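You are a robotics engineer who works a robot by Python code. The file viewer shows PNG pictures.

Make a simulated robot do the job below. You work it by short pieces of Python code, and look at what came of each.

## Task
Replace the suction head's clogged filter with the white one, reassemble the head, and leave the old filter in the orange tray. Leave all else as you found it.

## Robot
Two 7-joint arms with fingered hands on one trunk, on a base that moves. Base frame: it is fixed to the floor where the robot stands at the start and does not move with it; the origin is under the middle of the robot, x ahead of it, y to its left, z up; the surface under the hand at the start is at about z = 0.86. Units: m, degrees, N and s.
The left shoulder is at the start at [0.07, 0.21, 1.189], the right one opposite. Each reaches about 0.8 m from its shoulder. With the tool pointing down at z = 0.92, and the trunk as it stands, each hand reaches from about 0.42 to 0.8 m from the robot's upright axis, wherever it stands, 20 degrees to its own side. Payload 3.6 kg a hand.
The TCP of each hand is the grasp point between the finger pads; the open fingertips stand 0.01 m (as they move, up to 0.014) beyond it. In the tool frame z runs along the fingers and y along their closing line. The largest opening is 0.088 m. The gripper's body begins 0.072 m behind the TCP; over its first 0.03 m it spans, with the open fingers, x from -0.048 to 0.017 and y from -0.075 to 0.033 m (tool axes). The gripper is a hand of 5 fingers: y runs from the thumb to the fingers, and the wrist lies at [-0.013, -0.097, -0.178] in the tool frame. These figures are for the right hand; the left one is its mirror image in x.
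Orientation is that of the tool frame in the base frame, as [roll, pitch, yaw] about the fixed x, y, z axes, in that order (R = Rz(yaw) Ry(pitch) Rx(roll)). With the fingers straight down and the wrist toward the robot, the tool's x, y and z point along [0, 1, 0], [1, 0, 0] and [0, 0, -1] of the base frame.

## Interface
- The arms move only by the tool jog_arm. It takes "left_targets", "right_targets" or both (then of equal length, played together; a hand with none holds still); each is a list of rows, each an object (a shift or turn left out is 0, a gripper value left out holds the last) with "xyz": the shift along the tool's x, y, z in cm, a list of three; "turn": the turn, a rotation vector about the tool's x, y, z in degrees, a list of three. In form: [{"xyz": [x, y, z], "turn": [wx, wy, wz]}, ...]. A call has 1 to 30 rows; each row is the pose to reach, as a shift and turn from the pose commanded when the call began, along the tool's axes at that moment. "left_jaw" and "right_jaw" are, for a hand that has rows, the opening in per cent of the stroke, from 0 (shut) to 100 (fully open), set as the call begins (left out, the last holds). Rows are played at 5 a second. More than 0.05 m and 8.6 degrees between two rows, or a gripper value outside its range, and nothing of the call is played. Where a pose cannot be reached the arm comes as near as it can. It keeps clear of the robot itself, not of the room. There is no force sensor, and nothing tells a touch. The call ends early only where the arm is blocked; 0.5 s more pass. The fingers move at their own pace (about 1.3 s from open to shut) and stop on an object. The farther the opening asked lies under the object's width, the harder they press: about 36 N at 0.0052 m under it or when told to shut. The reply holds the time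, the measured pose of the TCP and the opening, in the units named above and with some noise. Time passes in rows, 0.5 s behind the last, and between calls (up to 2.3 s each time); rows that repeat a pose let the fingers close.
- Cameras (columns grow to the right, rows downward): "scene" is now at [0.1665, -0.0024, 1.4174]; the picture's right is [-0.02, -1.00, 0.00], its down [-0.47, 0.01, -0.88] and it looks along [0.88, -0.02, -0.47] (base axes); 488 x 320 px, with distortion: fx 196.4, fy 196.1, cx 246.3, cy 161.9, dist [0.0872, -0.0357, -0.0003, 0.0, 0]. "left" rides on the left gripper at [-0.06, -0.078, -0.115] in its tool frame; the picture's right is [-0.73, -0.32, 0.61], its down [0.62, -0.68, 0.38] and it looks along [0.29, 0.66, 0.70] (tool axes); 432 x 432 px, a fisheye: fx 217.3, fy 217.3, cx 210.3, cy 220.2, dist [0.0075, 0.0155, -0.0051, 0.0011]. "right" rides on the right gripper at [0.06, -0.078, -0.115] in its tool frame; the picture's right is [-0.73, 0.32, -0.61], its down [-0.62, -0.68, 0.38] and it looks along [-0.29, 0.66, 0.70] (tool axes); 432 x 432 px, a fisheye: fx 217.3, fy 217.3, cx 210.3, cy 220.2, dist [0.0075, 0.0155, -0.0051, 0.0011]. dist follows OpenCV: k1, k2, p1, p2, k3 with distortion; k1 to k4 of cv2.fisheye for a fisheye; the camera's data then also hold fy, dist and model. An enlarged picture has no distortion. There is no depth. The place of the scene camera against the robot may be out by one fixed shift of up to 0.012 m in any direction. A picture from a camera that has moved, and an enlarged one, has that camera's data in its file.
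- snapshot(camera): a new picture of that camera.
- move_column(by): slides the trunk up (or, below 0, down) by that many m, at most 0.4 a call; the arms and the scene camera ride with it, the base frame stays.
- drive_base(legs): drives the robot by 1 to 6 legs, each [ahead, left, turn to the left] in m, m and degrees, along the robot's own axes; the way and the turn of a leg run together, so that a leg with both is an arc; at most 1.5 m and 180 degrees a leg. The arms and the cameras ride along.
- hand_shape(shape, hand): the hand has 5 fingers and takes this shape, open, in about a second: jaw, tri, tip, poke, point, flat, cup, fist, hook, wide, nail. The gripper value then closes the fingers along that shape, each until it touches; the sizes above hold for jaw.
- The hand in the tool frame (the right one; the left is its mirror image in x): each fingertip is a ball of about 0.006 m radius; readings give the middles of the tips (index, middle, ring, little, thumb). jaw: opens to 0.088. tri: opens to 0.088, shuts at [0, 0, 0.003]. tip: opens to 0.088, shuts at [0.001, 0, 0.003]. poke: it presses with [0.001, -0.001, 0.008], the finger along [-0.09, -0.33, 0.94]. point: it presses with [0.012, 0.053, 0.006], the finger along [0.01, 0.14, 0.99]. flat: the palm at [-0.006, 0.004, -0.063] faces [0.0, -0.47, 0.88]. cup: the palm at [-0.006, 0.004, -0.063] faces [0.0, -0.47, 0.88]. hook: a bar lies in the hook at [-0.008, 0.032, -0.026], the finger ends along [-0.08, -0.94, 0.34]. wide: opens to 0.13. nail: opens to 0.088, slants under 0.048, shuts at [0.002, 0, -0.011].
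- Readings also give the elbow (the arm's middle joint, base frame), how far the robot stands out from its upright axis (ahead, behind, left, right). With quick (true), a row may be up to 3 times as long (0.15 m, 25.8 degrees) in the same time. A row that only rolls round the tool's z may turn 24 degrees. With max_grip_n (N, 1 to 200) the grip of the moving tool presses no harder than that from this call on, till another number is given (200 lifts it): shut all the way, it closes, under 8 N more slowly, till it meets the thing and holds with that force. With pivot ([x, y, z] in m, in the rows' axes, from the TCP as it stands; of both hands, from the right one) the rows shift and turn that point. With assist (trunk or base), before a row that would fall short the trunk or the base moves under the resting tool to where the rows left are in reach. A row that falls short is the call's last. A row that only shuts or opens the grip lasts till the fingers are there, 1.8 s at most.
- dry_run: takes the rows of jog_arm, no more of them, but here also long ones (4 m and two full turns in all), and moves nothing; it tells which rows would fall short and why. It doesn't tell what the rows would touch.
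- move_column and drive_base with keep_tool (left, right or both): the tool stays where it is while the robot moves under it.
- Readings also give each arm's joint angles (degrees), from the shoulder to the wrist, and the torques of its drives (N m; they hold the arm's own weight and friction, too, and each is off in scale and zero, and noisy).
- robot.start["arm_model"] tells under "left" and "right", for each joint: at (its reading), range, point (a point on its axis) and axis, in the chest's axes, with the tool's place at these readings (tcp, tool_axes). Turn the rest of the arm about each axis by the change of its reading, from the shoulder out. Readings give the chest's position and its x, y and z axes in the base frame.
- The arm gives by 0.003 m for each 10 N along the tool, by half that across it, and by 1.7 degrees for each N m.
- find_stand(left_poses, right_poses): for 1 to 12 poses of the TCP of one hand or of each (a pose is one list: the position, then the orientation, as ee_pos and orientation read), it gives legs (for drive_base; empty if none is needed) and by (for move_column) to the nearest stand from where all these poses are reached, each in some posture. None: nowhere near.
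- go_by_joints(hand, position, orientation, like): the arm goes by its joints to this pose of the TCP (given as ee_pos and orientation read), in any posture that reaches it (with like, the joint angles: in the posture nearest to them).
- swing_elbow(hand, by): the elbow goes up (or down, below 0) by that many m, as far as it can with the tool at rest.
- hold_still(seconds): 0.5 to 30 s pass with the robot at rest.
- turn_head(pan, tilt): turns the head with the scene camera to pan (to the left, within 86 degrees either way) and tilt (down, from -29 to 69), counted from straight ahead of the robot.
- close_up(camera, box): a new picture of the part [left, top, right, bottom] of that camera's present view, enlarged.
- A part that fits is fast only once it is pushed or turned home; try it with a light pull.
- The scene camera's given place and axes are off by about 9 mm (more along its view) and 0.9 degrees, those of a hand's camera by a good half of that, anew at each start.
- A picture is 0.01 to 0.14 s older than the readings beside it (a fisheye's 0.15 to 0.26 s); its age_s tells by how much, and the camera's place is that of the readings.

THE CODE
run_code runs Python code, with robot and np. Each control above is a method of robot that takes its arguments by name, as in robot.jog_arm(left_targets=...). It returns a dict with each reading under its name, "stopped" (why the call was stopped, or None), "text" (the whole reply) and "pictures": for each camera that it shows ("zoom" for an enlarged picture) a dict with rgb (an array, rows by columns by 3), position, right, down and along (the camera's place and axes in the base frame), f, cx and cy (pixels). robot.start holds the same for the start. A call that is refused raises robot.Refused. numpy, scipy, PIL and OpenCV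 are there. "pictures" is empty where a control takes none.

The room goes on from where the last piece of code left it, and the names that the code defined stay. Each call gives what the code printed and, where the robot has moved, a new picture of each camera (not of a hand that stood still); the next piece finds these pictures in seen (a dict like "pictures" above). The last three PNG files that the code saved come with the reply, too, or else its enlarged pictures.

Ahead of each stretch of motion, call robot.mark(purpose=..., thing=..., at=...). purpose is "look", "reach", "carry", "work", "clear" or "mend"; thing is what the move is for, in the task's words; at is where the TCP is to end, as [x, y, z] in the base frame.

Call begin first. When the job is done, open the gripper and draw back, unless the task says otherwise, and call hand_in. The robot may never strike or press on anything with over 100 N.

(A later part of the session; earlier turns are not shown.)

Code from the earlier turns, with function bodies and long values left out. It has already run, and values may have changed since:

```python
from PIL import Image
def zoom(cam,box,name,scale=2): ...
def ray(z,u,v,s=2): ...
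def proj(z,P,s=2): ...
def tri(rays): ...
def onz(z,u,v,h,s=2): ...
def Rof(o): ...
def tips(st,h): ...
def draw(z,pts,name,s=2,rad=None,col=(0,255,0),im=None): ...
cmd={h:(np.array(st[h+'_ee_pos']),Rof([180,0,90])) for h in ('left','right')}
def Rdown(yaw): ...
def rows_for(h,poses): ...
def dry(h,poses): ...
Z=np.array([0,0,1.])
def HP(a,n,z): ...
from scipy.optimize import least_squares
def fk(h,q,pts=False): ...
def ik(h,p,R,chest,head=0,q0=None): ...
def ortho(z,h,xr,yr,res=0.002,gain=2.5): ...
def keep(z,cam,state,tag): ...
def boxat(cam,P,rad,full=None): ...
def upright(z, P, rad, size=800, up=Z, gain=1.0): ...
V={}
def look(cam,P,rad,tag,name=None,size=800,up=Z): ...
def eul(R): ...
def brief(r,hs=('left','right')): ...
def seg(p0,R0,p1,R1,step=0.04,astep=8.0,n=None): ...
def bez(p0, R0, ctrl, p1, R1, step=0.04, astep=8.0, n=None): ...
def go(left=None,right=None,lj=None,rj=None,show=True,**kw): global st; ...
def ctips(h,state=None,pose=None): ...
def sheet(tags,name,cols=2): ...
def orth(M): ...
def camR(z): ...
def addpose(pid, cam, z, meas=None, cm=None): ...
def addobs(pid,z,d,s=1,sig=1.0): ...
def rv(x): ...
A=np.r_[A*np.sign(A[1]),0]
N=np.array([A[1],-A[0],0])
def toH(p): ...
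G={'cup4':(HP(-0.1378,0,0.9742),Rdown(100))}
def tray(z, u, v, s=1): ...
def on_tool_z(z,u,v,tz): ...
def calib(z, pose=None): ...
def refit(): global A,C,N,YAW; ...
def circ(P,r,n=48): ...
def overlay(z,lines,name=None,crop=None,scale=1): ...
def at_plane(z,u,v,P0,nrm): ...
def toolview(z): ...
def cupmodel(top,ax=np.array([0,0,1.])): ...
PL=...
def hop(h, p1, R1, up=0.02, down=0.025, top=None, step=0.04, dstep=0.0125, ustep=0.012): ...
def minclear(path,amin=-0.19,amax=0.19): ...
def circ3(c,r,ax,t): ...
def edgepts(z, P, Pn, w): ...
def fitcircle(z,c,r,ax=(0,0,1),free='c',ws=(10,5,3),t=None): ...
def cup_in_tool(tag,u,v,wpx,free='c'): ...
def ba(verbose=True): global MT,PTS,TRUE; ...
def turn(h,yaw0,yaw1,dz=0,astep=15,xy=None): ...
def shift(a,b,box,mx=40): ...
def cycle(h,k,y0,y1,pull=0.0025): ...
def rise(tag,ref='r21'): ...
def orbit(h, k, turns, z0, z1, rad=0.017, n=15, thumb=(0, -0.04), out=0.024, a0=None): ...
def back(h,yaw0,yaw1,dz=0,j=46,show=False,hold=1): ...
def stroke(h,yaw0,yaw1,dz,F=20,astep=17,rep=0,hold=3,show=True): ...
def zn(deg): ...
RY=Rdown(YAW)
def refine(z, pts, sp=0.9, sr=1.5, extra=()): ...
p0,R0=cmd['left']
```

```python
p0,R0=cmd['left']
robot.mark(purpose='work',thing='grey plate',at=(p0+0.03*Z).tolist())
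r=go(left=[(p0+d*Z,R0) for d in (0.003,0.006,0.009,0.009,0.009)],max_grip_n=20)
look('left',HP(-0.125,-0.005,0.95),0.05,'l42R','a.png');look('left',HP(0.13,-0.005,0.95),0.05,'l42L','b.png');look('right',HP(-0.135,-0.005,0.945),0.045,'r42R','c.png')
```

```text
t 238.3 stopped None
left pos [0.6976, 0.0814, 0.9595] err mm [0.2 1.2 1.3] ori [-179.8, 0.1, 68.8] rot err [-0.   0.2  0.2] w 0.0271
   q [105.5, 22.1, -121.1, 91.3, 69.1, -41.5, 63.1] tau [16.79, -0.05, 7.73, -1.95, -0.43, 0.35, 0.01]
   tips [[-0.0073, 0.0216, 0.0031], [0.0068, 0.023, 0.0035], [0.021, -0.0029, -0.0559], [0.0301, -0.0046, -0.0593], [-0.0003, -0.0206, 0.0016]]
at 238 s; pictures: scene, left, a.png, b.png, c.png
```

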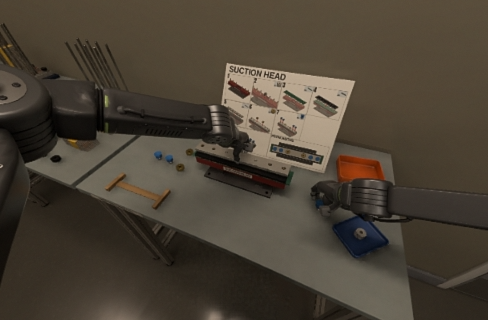

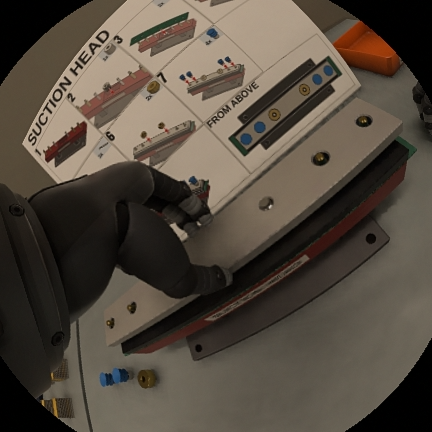

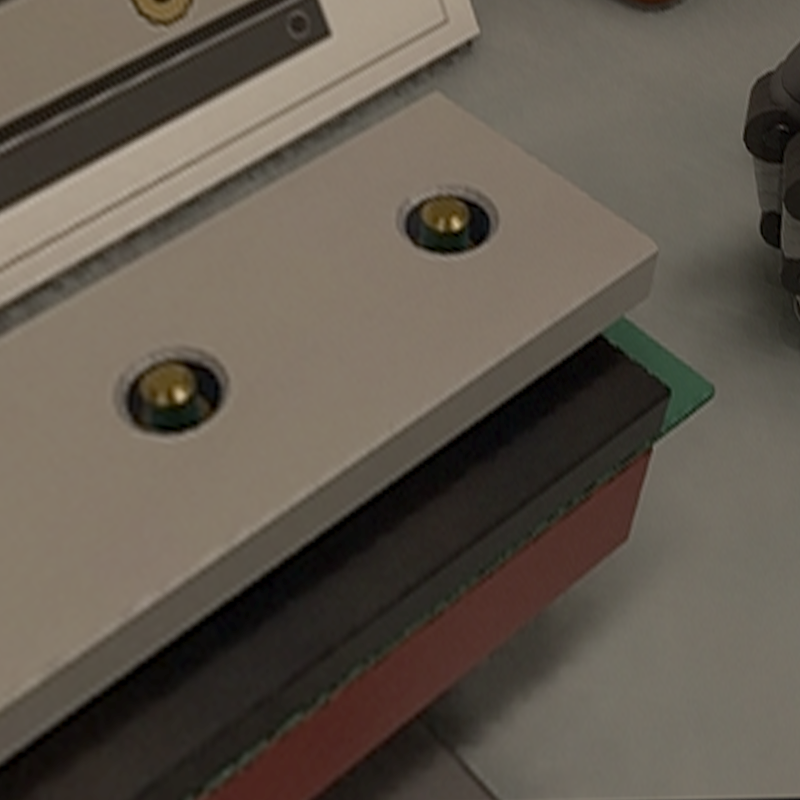

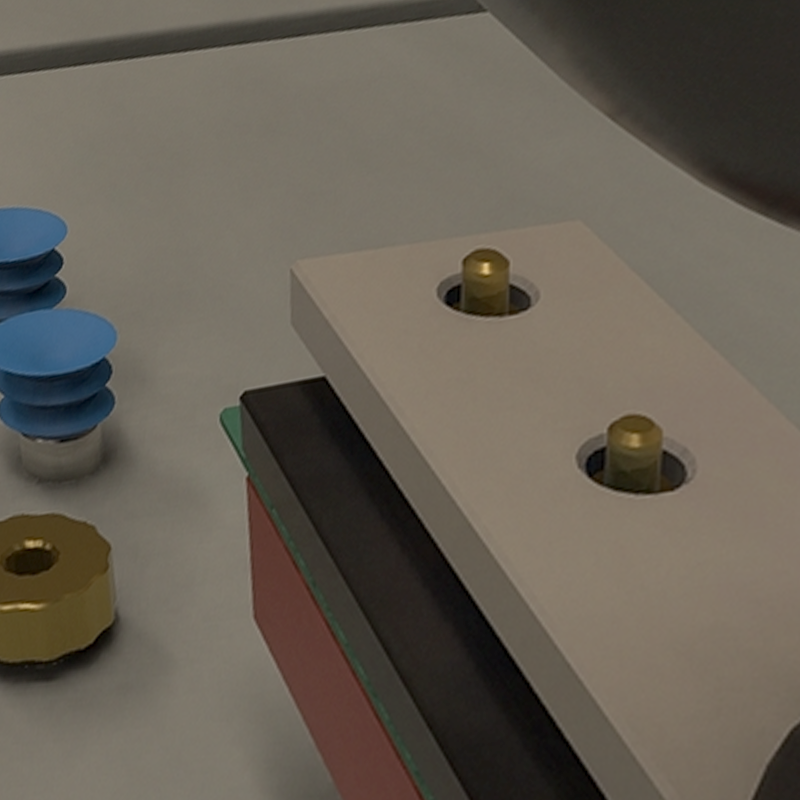

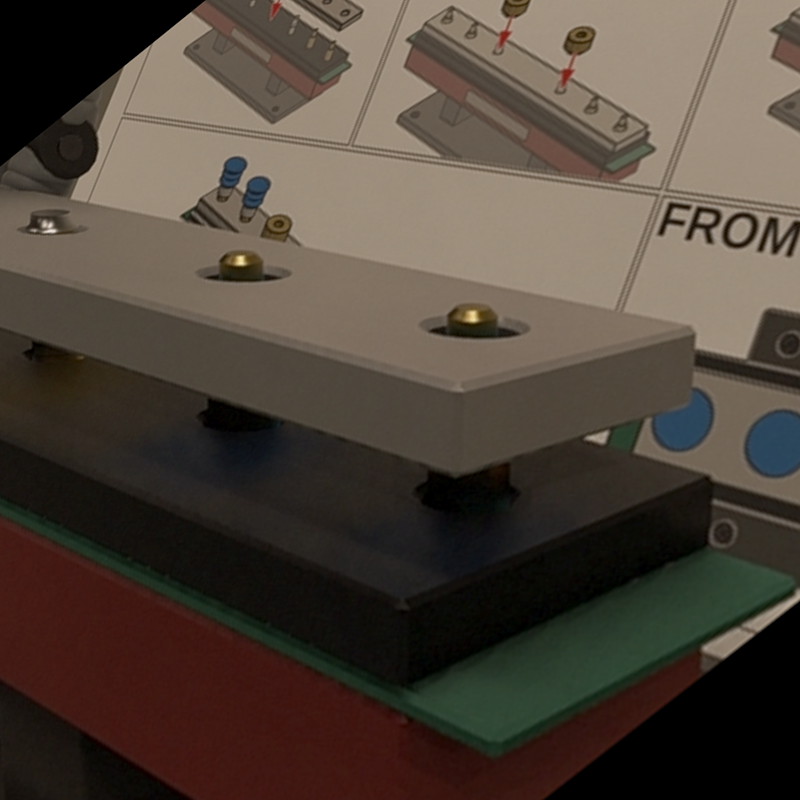

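```python
PL['grey']=(HP(0,-0.13,0.869),RY)
p0,R0=cmd['left'];p1,R1=PL['grey']
a=p0+0.024*Z;b=p1+0.012*Z
path=seg(p0,R0,a,R0,n=3)+bez(a,R0,[a+0.02*Z,b+0.14*Z],b,R1,step=0.025)
print(len(path),np.round([toH(p) for p,R in path],3));d=dry('left',path+[(p1,R1)]).split('\n')[0];print(d)
assert d.startswith('every')
robot.mark(purpose='carry',thing='grey plate',at=p1.tolist())
r=go(left=path)
look('left',HP(-0.125,-0.13,0.88),0.05,'l43R','a.png');look('left',HP(0.13,-0.13,0.88),0.05,'l43L','b.png');look('right',HP(0,0,0.94),0.1,'r43','c.png')
```

```text
14 [[ 0.     0.     0.966]
 [ 0.     0.     0.974]
 [ 0.     0.     0.982]
 [-0.    -0.008  0.991]
 [-0.    -0.023  0.995]
 [-0.    -0.043  0.996]
 [ 0.    -0.064  0.992]
 [ 0.    -0.085  0.982]
 [ 0.    -0.103  0.967]
 [ 0.    -0.116  0.948]
 [ 0.    -0.124  0.928]
 [ 0.    -0.128  0.909]
 [ 0.    -0.13   0.893]
 [ 0.    -0.13   0.881]]
every row is in reach
t 241.8 stopped None
left pos [0.5746, 0.1277, 0.8823] err mm [-1.8  0.   1.3] ori [-179.8, 0.1, 68.8] rot err [-0.   0.2  0.2] w 0.0271
   q [98.2, 36.2, -125.5, 119.6, 36.2, -50.3, 88.6] tau [13.41, -1.31, 7.16, -0.15, -0.51, 0.16, -0.06]
   tips [[-0.0073, 0.0216, 0.0031], [0.0068, 0.023, 0.0035], [0.021, -0.0029, -0.0559], [0.0301, -0.0046, -0.0593], [-0.0003, -0.0206, 0.0016]]
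at 242 s; pictures: scene, left, a.png, b.png, c.png
```

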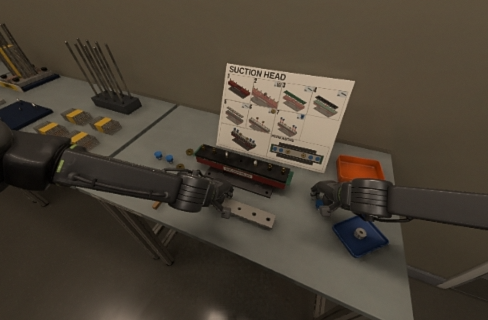

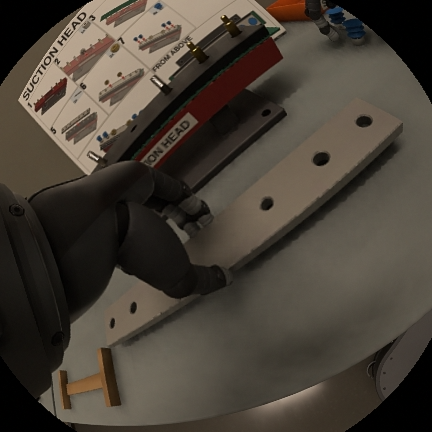

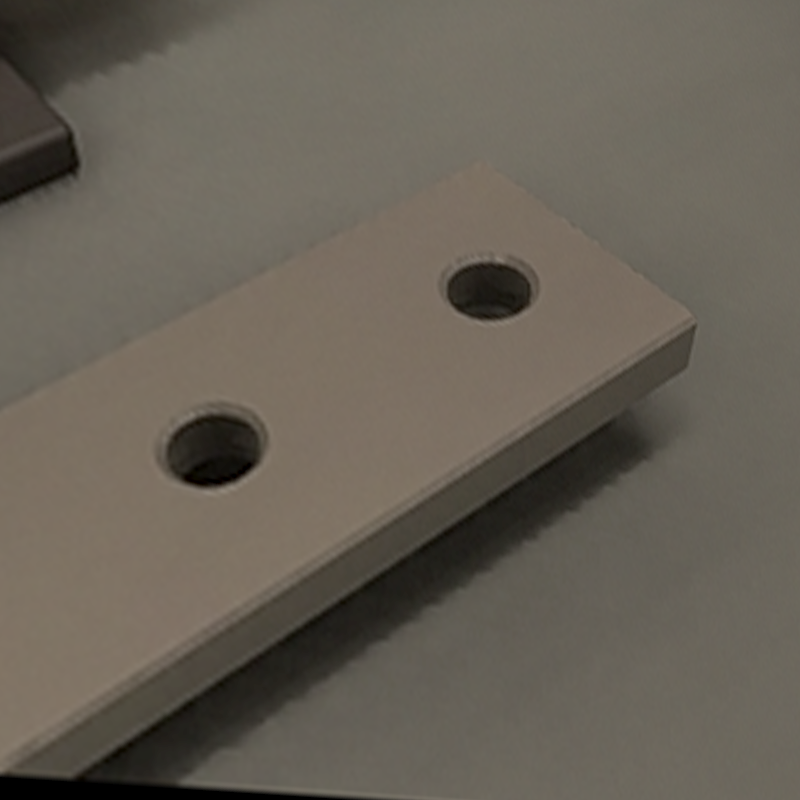

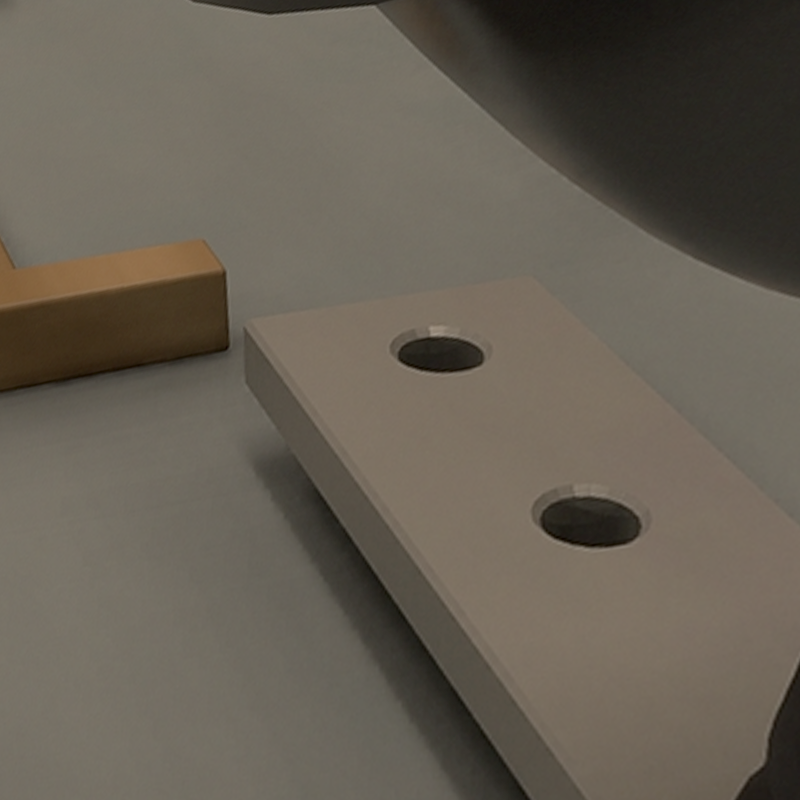

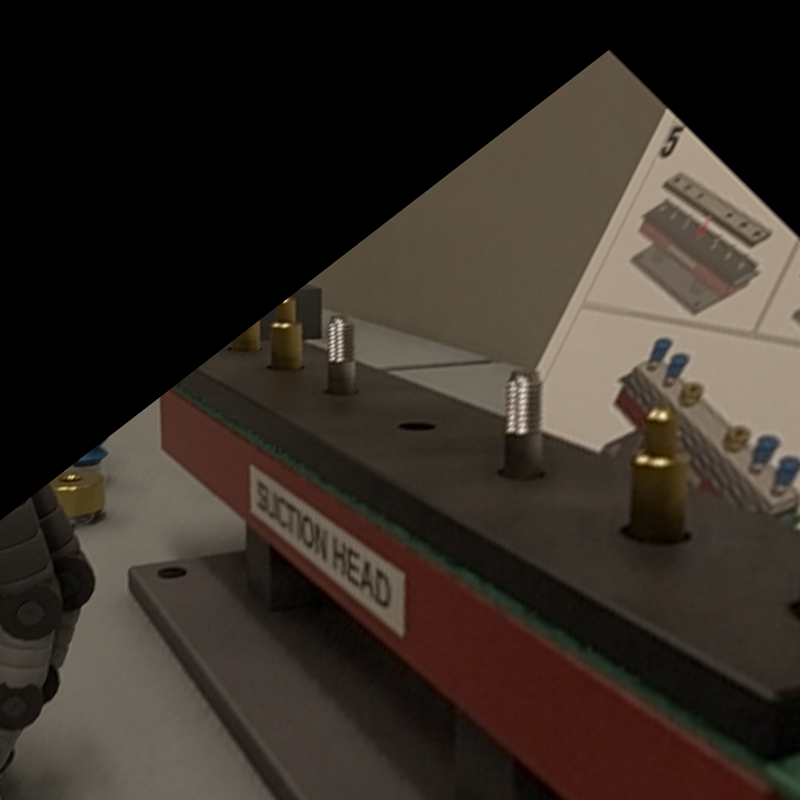

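```python
p0,R0=cmd['left']
r=go(left=[(p1+d*Z,R1) for d in (0.006,0.002,0)],show=False)
robot.mark(purpose='clear',thing='grey plate',at=(p1+0.02*Z).tolist())
r=go(left=[cmd['left']],lj=80)
look('left',HP(-0.125,-0.13,0.87),0.05,'l44R');look('left',HP(0.13,-0.13,0.87),0.05,'l44L')
G['black']=(HP(0,0,0.9363),RY)
p0,R0=cmd['left'];p1,R1=G['black']
a=p0+0.02*Z;b=p1+0.022*Z
path=seg(p0,R0,a,R0,n=1)+bez(a,R0,[a+0.13*Z,b+0.06*Z],b,R1,step=0.035)+[(p1+d*Z,R1) for d in (0.011,0.004,0)]
print(len(path),np.round([toH(p) for p,R in path],3))
```

```text
t 245.1 stopped None
left pos [0.5751, 0.128, 0.8694] err mm [-1.3  0.3  0.4] ori [-180.0, 0.1, 68.7] rot err [-0.1  0.   0.1] w 0.0683
   q [96.1, 35.9, -125.4, 118.4, 34.1, -50.1, 89.2] tau [11.09, -0.34, 4.33, 0.34, -0.17, -0.06, -0.11]
   tips [[-0.0065, 0.0361, 0.0037], [0.0064, 0.0439, 0.0032], [0.0211, -0.0064, -0.0471], [0.0312, -0.0072, -0.0524], [-0.0001, -0.0336, 0.0028]]
13 [[ 0.    -0.13   0.889]
 [ 0.    -0.129  0.905]
 [ 0.    -0.126  0.927]
 [ 0.    -0.116  0.952]
 [-0.    -0.099  0.976]
 [-0.    -0.073  0.992]
 [ 0.    -0.044  0.997]
 [ 0.    -0.018  0.99 ]
 [ 0.    -0.003  0.974]
 [ 0.     0.     0.958]
 [ 0.     0.     0.947]
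 [ 0.     0.     0.94 ]
 [ 0.     0.     0.936]]
at 245 s; pictures: scene, left, 430_zoom.png, 432_zoom.png
```

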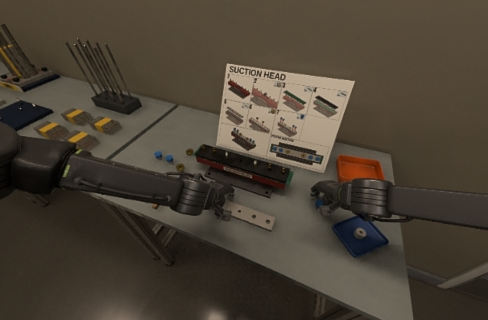

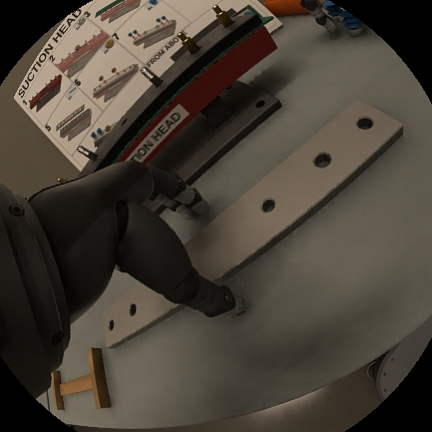

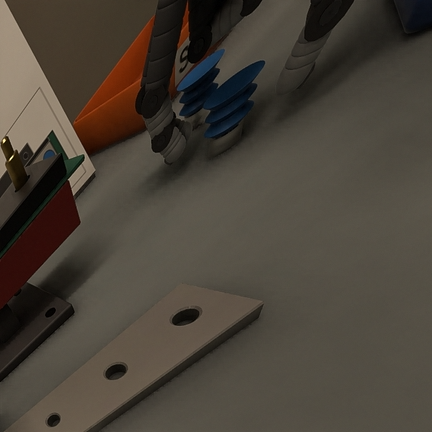

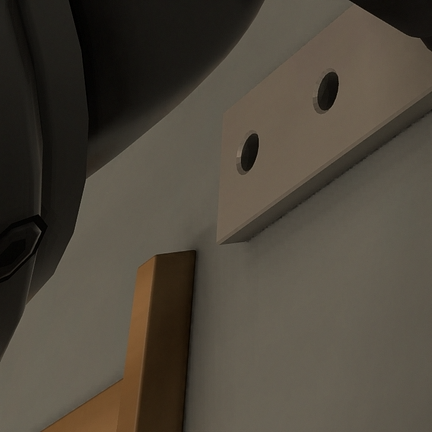

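```python
robot.mark(purpose='reach',thing='black plate',at=p1.tolist())
r=go(left=path,lj=80,show=False)
robot.mark(purpose='work',thing='black plate',at=(p1+0.04*Z).tolist())
r=go(left=[cmd['left']],lj=0,max_grip_n=20)
look('right',HP(0,-0.02,0.935),0.05,'r45','a.png')
p0,R0=cmd['left']
r=go(left=[(p0+d*Z,R0) for d in (0.001,0.003,0.006,0.006,0.006)])
look('right',HP(0,-0.02,0.935),0.05,'r46','b.png');look('right',HP(-0.135,-0.005,0.94),0.045,'r46R','c.png')
```

```text
t 249.8 stopped None
left pos [0.6962, 0.0806, 0.9371] err mm [-1.2  0.4  0.8] ori [-179.9, 0.0, 68.7] rot err [0.  0.1 0.1] w 0.041
   q [103.0, 21.4, -121.9, 90.3, 65.6, -40.3, 65.3] tau [13.17, -0.95, 4.94, -1.57, -0.15, 0.18, -0.03]
   tips [[-0.0081, 0.0298, 0.0033], [0.0077, 0.0286, 0.0019], [0.0214, -0.0063, -0.0508], [0.0298, -0.0059, -0.0553], [-0.0003, -0.0269, 0.0034]]
t 250.9 stopped None
left pos [0.6961, 0.0797, 0.9414] err mm [-1.3 -0.5 -0.9] ori [-179.9, 0.0, 68.7] rot err [0.  0.1 0.1] w 0.0395
   q [103.4, 21.5, -121.6, 90.6, 66.1, -40.7, 65.1] tau [16.8, -0.44, 7.3, -2.54, -0.57, 0.56, 0.01]
   tips [[-0.0078, 0.0283, 0.0026], [0.0077, 0.0286, 0.0019], [0.021, -0.0036, -0.055], [0.0307, -0.0052, -0.0588], [-0.0003, -0.0269, 0.0034]]
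at 251 s; pictures: scene, left, a.png, b.png, c.png
```

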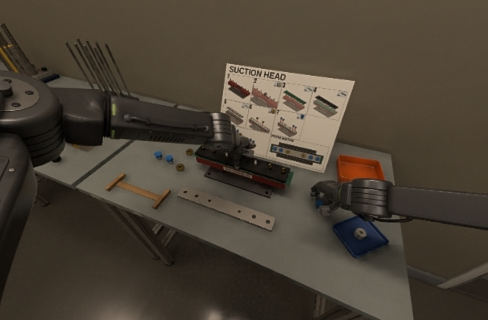

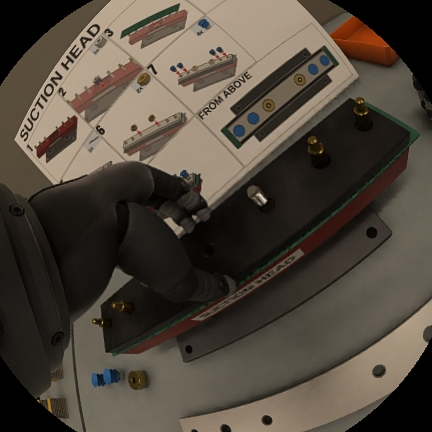

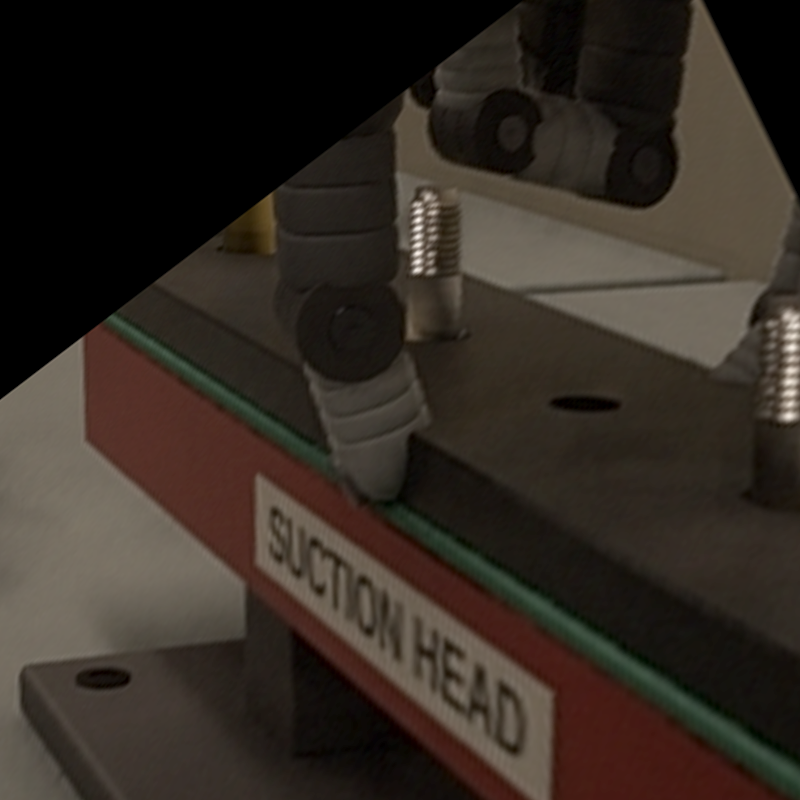

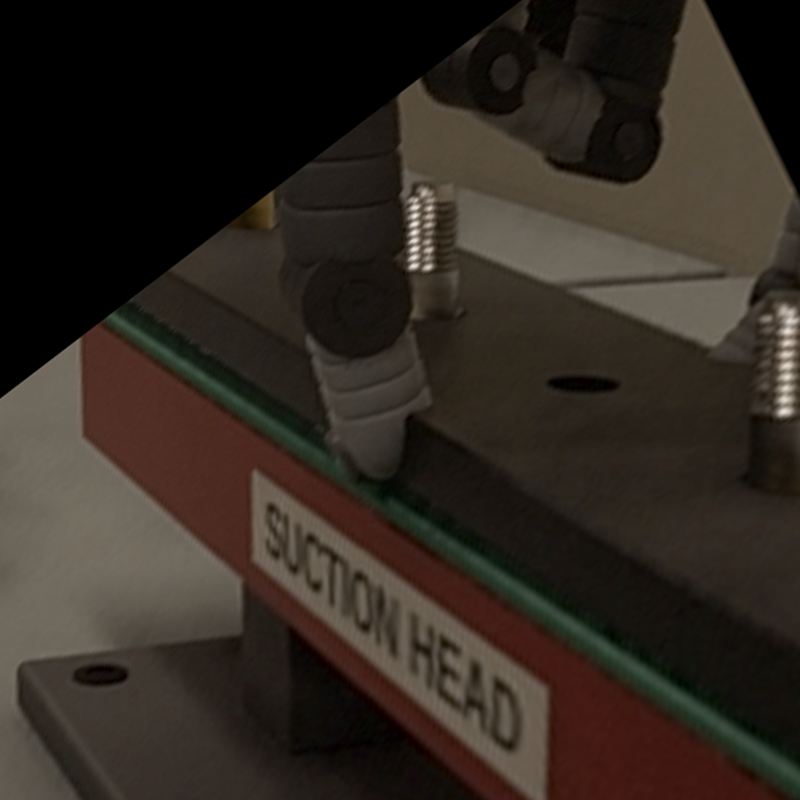

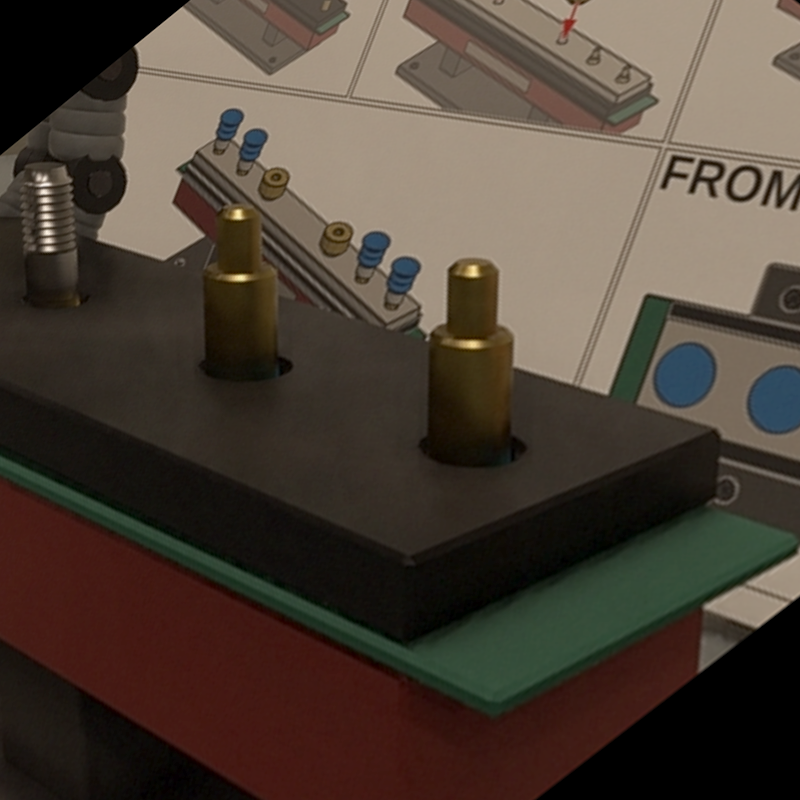

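```python
p0,R0=cmd['left']
r=go(left=[(p0+d*Z,R0) for d in (0.002,0.005,0.008,0.008,0.008)])
look('right',HP(0,-0.02,0.935),0.05,'r47','b.png');look('right',HP(-0.135,-0.005,0.94),0.045,'r47R','c.png');look('left',HP(0.13,-0.005,0.94),0.05,'l47L','a.png')
```

```text
t 252.0 stopped None
left pos [0.6974, 0.0808, 0.9492] err mm [-0.   0.6 -1.1] ori [-180.0, 0.0, 68.7] rot err [0.  0.  0.1] w 0.0395
   q [104.4, 21.5, -122.1, 90.9, 67.0, -40.5, 64.9] tau [16.82, -0.24, 6.97, -1.97, -0.42, 0.25, -0.06]
   tips [[-0.0078, 0.0283, 0.0026], [0.0077, 0.0286, 0.0019], [0.021, -0.0036, -0.055], [0.0307, -0.0052, -0.0588], [-0.0008, -0.0279, 0.0034]]
at 252 s; pictures: scene, left, b.png, c.png, a.png
```

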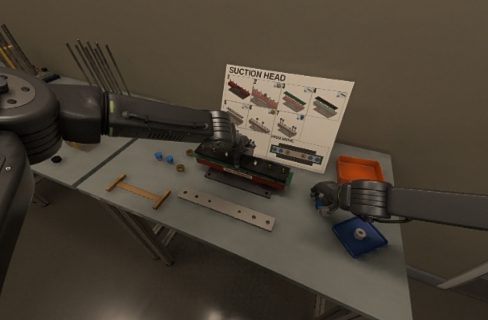

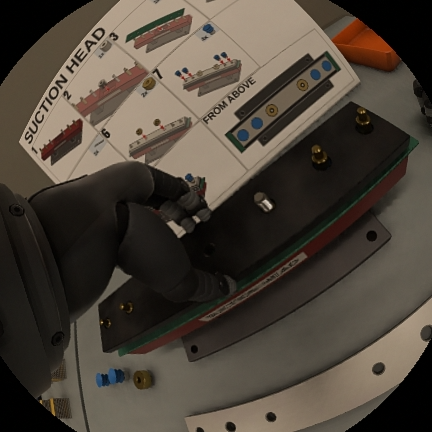

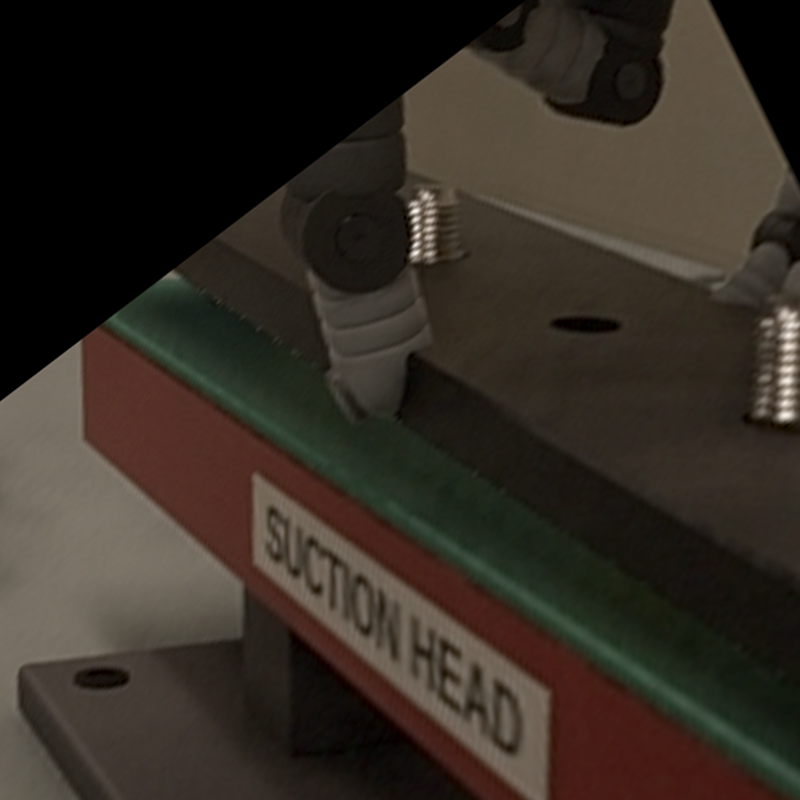

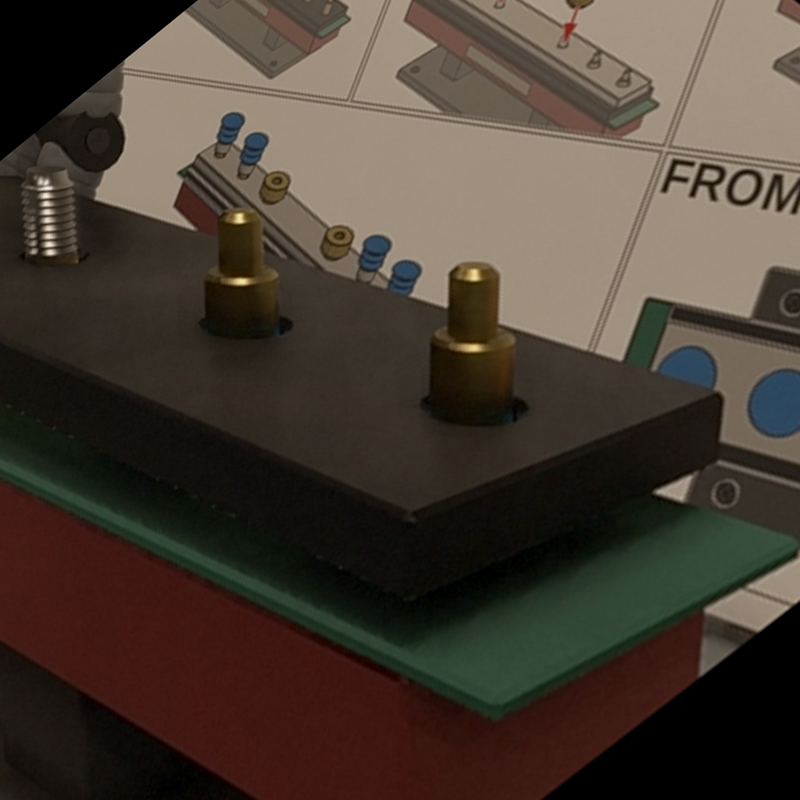

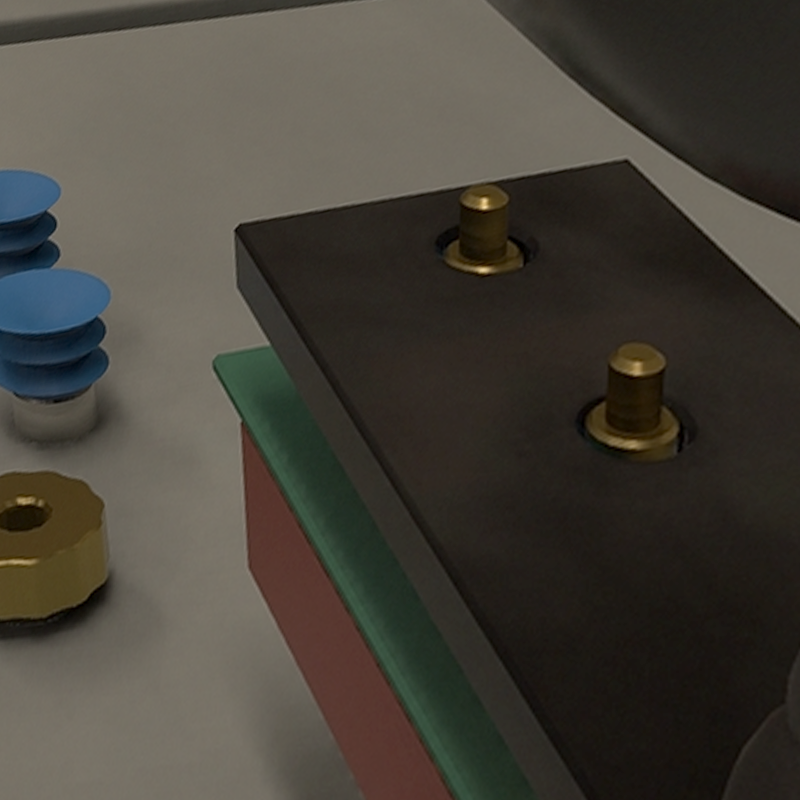

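```python
def tilt(R,aboutN=0,aboutA=0,yaw=0): return rv(np.radians(aboutN)*N+np.radians(aboutA)*A+np.radians(yaw)*Z)@R
p0,R0=cmd['left']
path=[(p0+d*Z,tilt(RY,t)) for d,t in ((0.002,-0.7),(0.006,-1.4),(0.012,-1.8),(0.02,-1.8),(0.028,-1.8),(0.033,-1.8),(0.033,-1.8))]
r=go(left=path)
look('right',HP(-0.135,-0.005,0.955),0.045,'r48R','c.png');look('left',HP(0.13,-0.005,0.97),0.05,'l48L','a.png');look('left',HP(-0.125,-0.005,0.97),0.05,'l48R','b.png')
```

```text
t 253.7 stopped None
left pos [0.6965, 0.0807, 0.9828] err mm [-0.9  0.5 -0.5] ori [-179.7, 1.6, 68.8] rot err [0.3 0.2 0.2] w 0.0395
   q [107.2, 23.3, -119.6, 91.5, 73.4, -41.9, 60.0] tau [16.4, -0.16, 7.45, -2.42, -0.24, 0.34, -0.04]
   tips [[-0.0078, 0.0283, 0.0026], [0.0077, 0.0286, 0.0019], [0.021, -0.0036, -0.055], [0.0307, -0.0052, -0.0588], [-0.0001, -0.0269, 0.0027]]
at 254 s; pictures: scene, left, c.png, a.png, b.png
```

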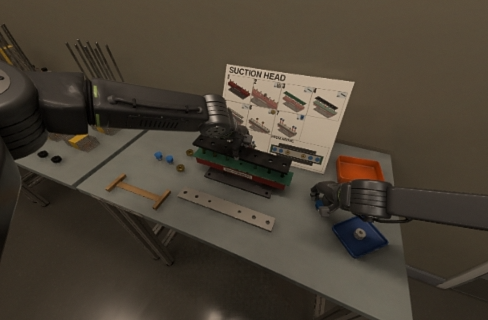

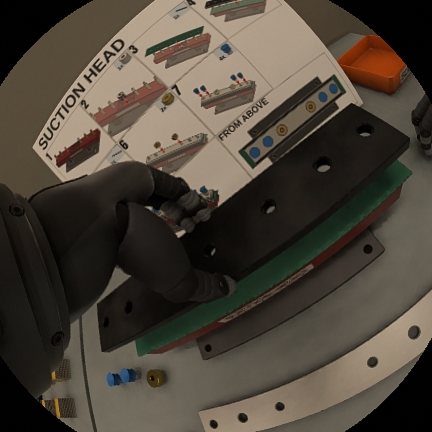

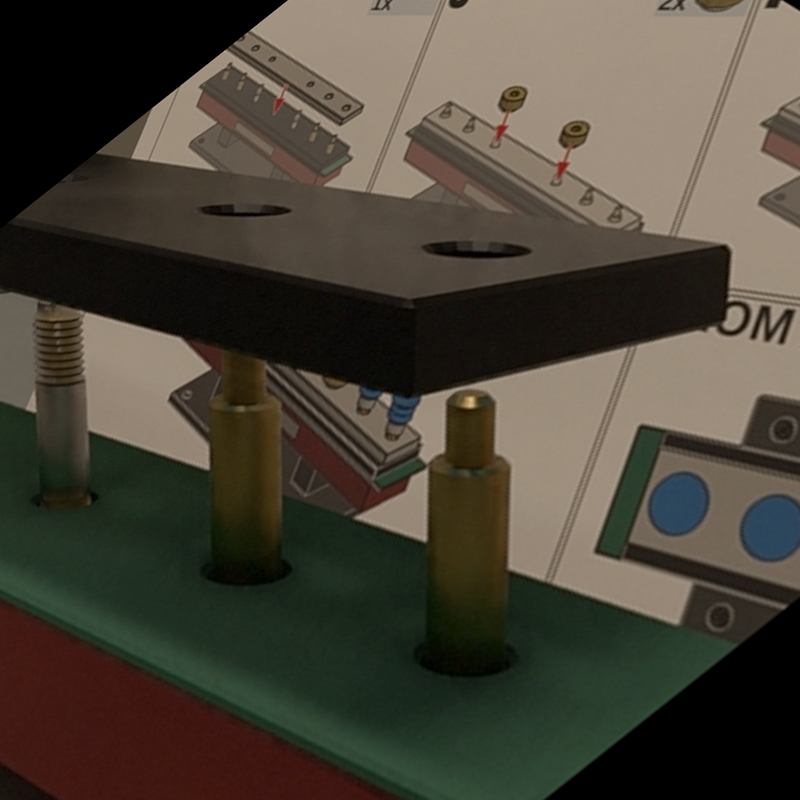

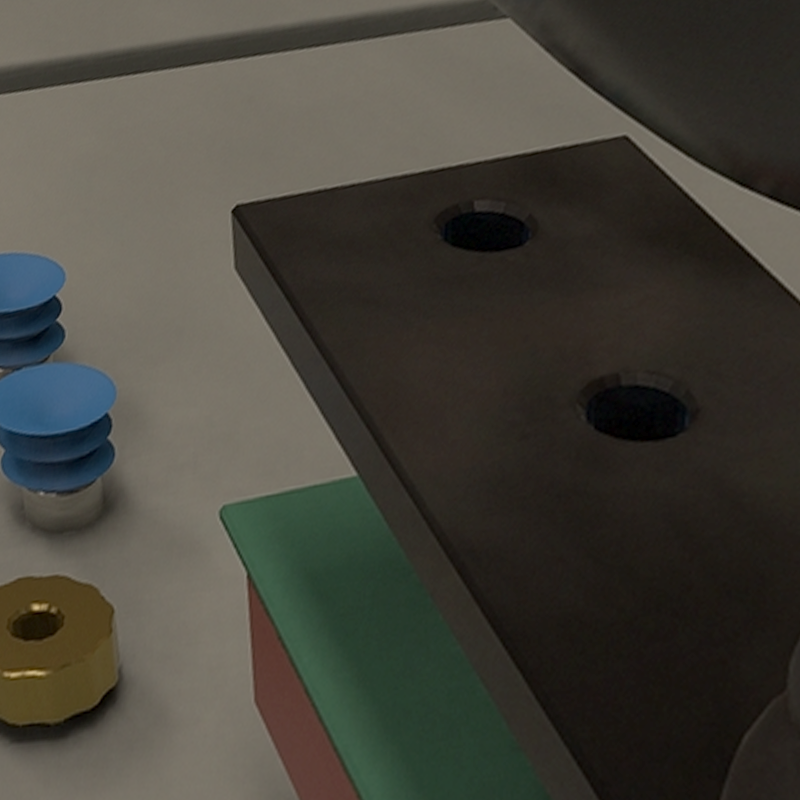

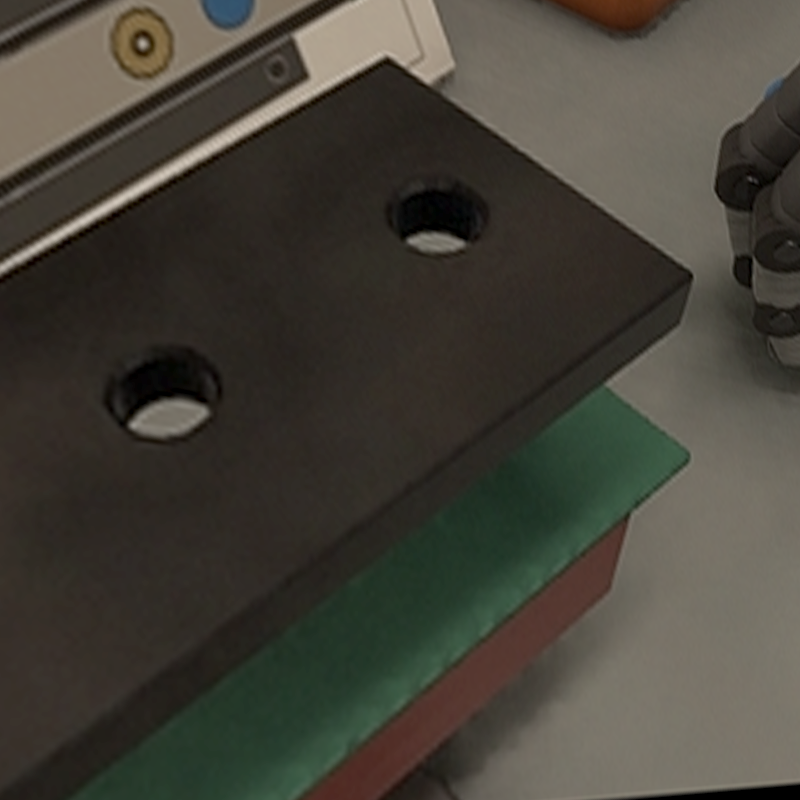

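```python
def platefit(obs,c0,R0):
    # obs: list of (view, {model point: (u,v)}); model axes: x along the plate to the left, y away from the robot, z up
    def f(x):
        R=rv(x[3:]*1e-2)@R0;c=c0+x[:3]*1e-3;res=[]
        for w,d in obs:
            P=c+np.array(list(d.keys()))@R.T;dist=np.linalg.norm(P-w['position'],axis=1)[:,None]
            res.append(((proj(w,P,1)-np.array(list(d.values())))*dist/w['f']*1000).ravel())
        return np.concatenate(res)
    s=least_squares(f,np.zeros(6),loss='soft_l1',f_scale=0.3)
    return c0+s.x[:3]*1e-3,rv(s.x[3:]*1e-2)@R0,float(np.sqrt(np.mean(s.fun**2)))
RH=np.stack([A,N,Z],1)          # plate axes when seated (a mirror frame, used only to place points)
def rep(c,R,e=None):
    print('centre',np.round(toH(c)*1000,1),'ends z',np.round(1000*np.array([(c+R@[a,0,0])[2] for a in (0.138,-0.138)]),1),'ends n',np.round(1000*np.array([toH(c+R@[a,0,0])[1] for a in (0.138,-0.138)]),1),
          'pitch(left up)',round(np.degrees(R[2,0]),2),'roll(back up)',round(np.degrees(R[2,1]),2),'yaw',round(np.degrees(-R[:,0]@N),2),'rms',e)
hb=0.0272;hl=0.154
oL={(0.138,0,0):(486,225),(0.096,0,0):(637,406),(hl,-hb,0):(236,207),(hl,hb,0):(627,136)}
oR={(-0.138,0,0):(437,216),(-0.096,0,0):(163,394),(-hl,-hb,0):(691,276),(-hl,hb,0):(388,58)}
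oS={(-0.138,0,0):(476,249),(-0.096,0,0):(245,209),(-hl,-hb,0):(414,303),(-hl,hb,0):(727,245)}
c,R,e=platefit([(calib(V['l48L']),oL),(calib(V['l48R']),oR)],HP(0,0,0.98),RH);rep(c,R,e)
w=refine(V['r48R'],dict(nip4=(471,396)))
c2,R2,e=platefit([(calib(V['l48L']),oL),(calib(V['l48R']),oR),(w,oS)],HP(0,0,0.98),RH);rep(c2,R2,e)
Image.fromarray(np.hstack([V['l44L']['rgb'],V['l44R']['rgb']])).save('a.png')
```

```text
centre [  0.6   0.1 985.5] ends z [987.6 983.4] ends n [ 0.5 -0.4] pitch(left up) 0.87 roll(back up) 0.54 yaw -0.19 rms 0.10430401523076761
centre [ -0.3   0.3 983.8] ends z [988.  979.6] ends n [0.1 0.4] pitch(left up) 1.74 roll(back up) 0.41 yaw 0.06 rms 0.8648437747504932
at 254 s; pictures: a.png
```

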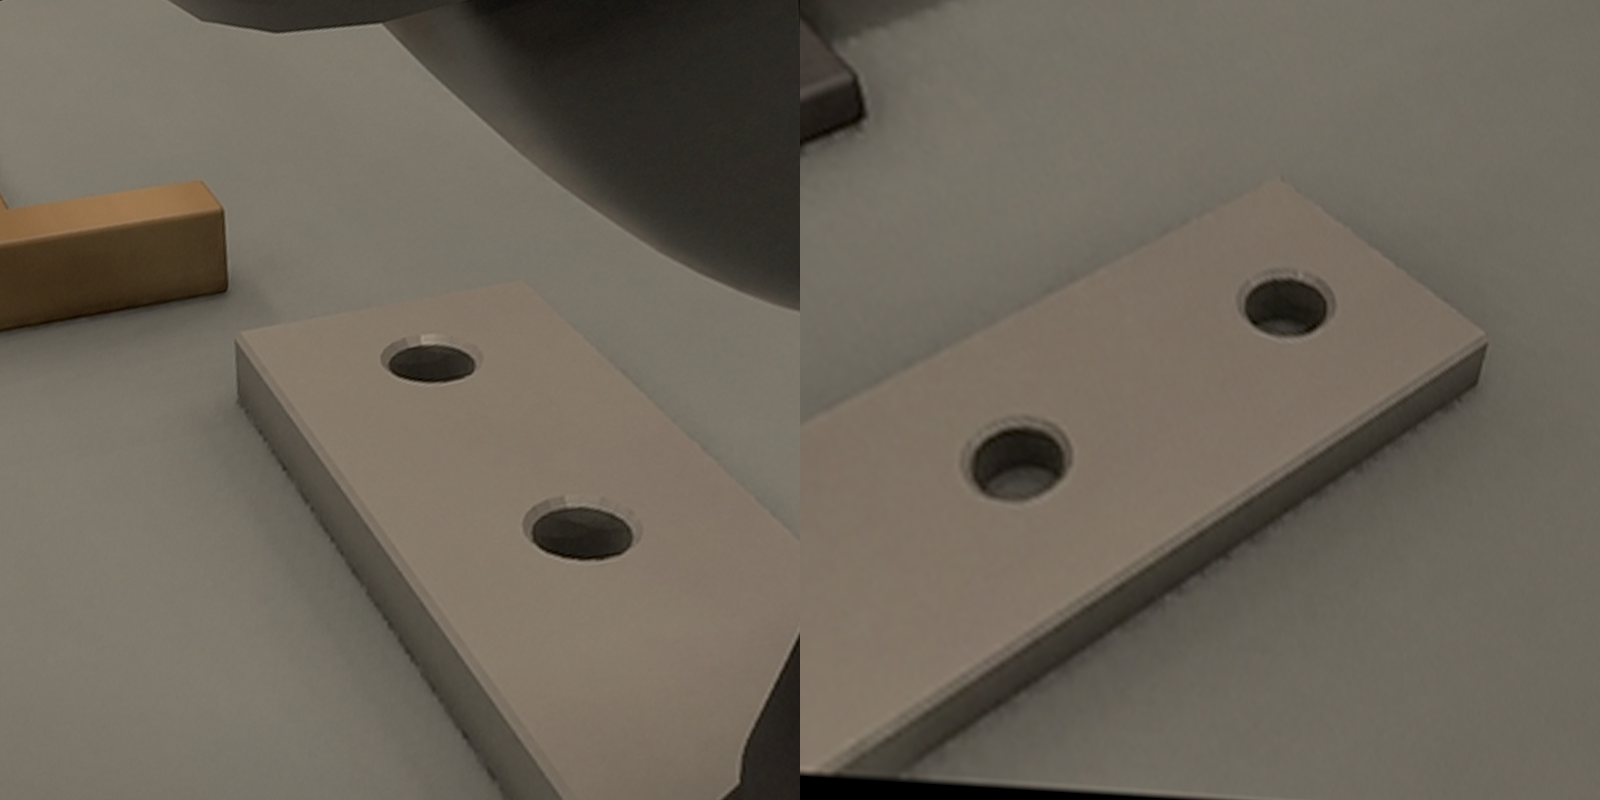

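```python
gb=0.0204
c,R,e=platefit([(calib(V['l44L']),{(0.138,0,0):(431,358),(0.096,0,0):(582,527),(hl,-gb,0):(241,333),(hl,gb,0):(524,282)}),(calib(V['l44R']),{(-0.138,0,0):(486,303),(-0.096,0,0):(217,458),(-hl,-gb,0):(683,336),(-hl,gb,0):(480,179)})],HP(0,-0.13,0.87),RH);rep(c,R,e);GREY=(c,R)
PL['black']=(HP(0,-0.13,0.8772),tilt(RY,-2.6))
p0,R0=cmd['left'];p1,R1=PL['black']
b=p1+0.012*Z
path=bez(p0,R0,[p0+0.02*Z,b+0.135*Z],b,R1,step=0.025)+[(p1+d*Z,R1) for d in (0.006,0.002,0)]
print(np.round([toH(p) for p,R in path],3))
assert dry('left',path).startswith('every')
robot.mark(purpose='carry',thing='black plate',at=p1.tolist())
r=go(left=path+[path[-1]])
look('left',HP(-0.125,-0.13,0.875),0.05,'l49R','a.png');look('left',HP(0.13,-0.13,0.875),0.05,'l49L','b.png')
```

```text
centre [  -1.9 -131.4  871.5] ends z [871.7 871.4] ends n [-132.3 -130.5] pitch(left up) 0.06 roll(back up) -0.21 yaw 0.38 rms 0.18393492895684327
[[-0.    -0.007  0.992]
 [ 0.    -0.022  0.996]
 [-0.    -0.041  0.998]
 [-0.    -0.062  0.995]
 [-0.    -0.084  0.987]
 [ 0.    -0.102  0.973]
 [-0.    -0.115  0.955]
 [ 0.    -0.124  0.935]
 [ 0.    -0.128  0.917]
 [ 0.    -0.13   0.901]
 [ 0.    -0.13   0.889]
 [ 0.    -0.13   0.883]
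 [ 0.    -0.13   0.879]
 [ 0.    -0.13   0.877]]
t 256.8 stopped None
left pos [0.5758, 0.1283, 0.8785] err mm [-0.6  0.6  1.3] ori [-179.9, 2.7, 68.7] rot err [-0.1  0.1  0.1] w 0.0395
   q [98.3, 37.3, -125.7, 118.9, 36.6, -47.2, 88.8] tau [10.17, -0.44, 4.52, 0.38, -0.16, 0.01, -0.08]
   tips [[-0.0082, 0.0285, 0.0031], [0.0077, 0.0286, 0.0019], [0.021, -0.0036, -0.055], [0.0305, -0.0052, -0.0589], [-0.0001, -0.0269, 0.0027]]
at 257 s; pictures: scene, left, a.png, b.png
```

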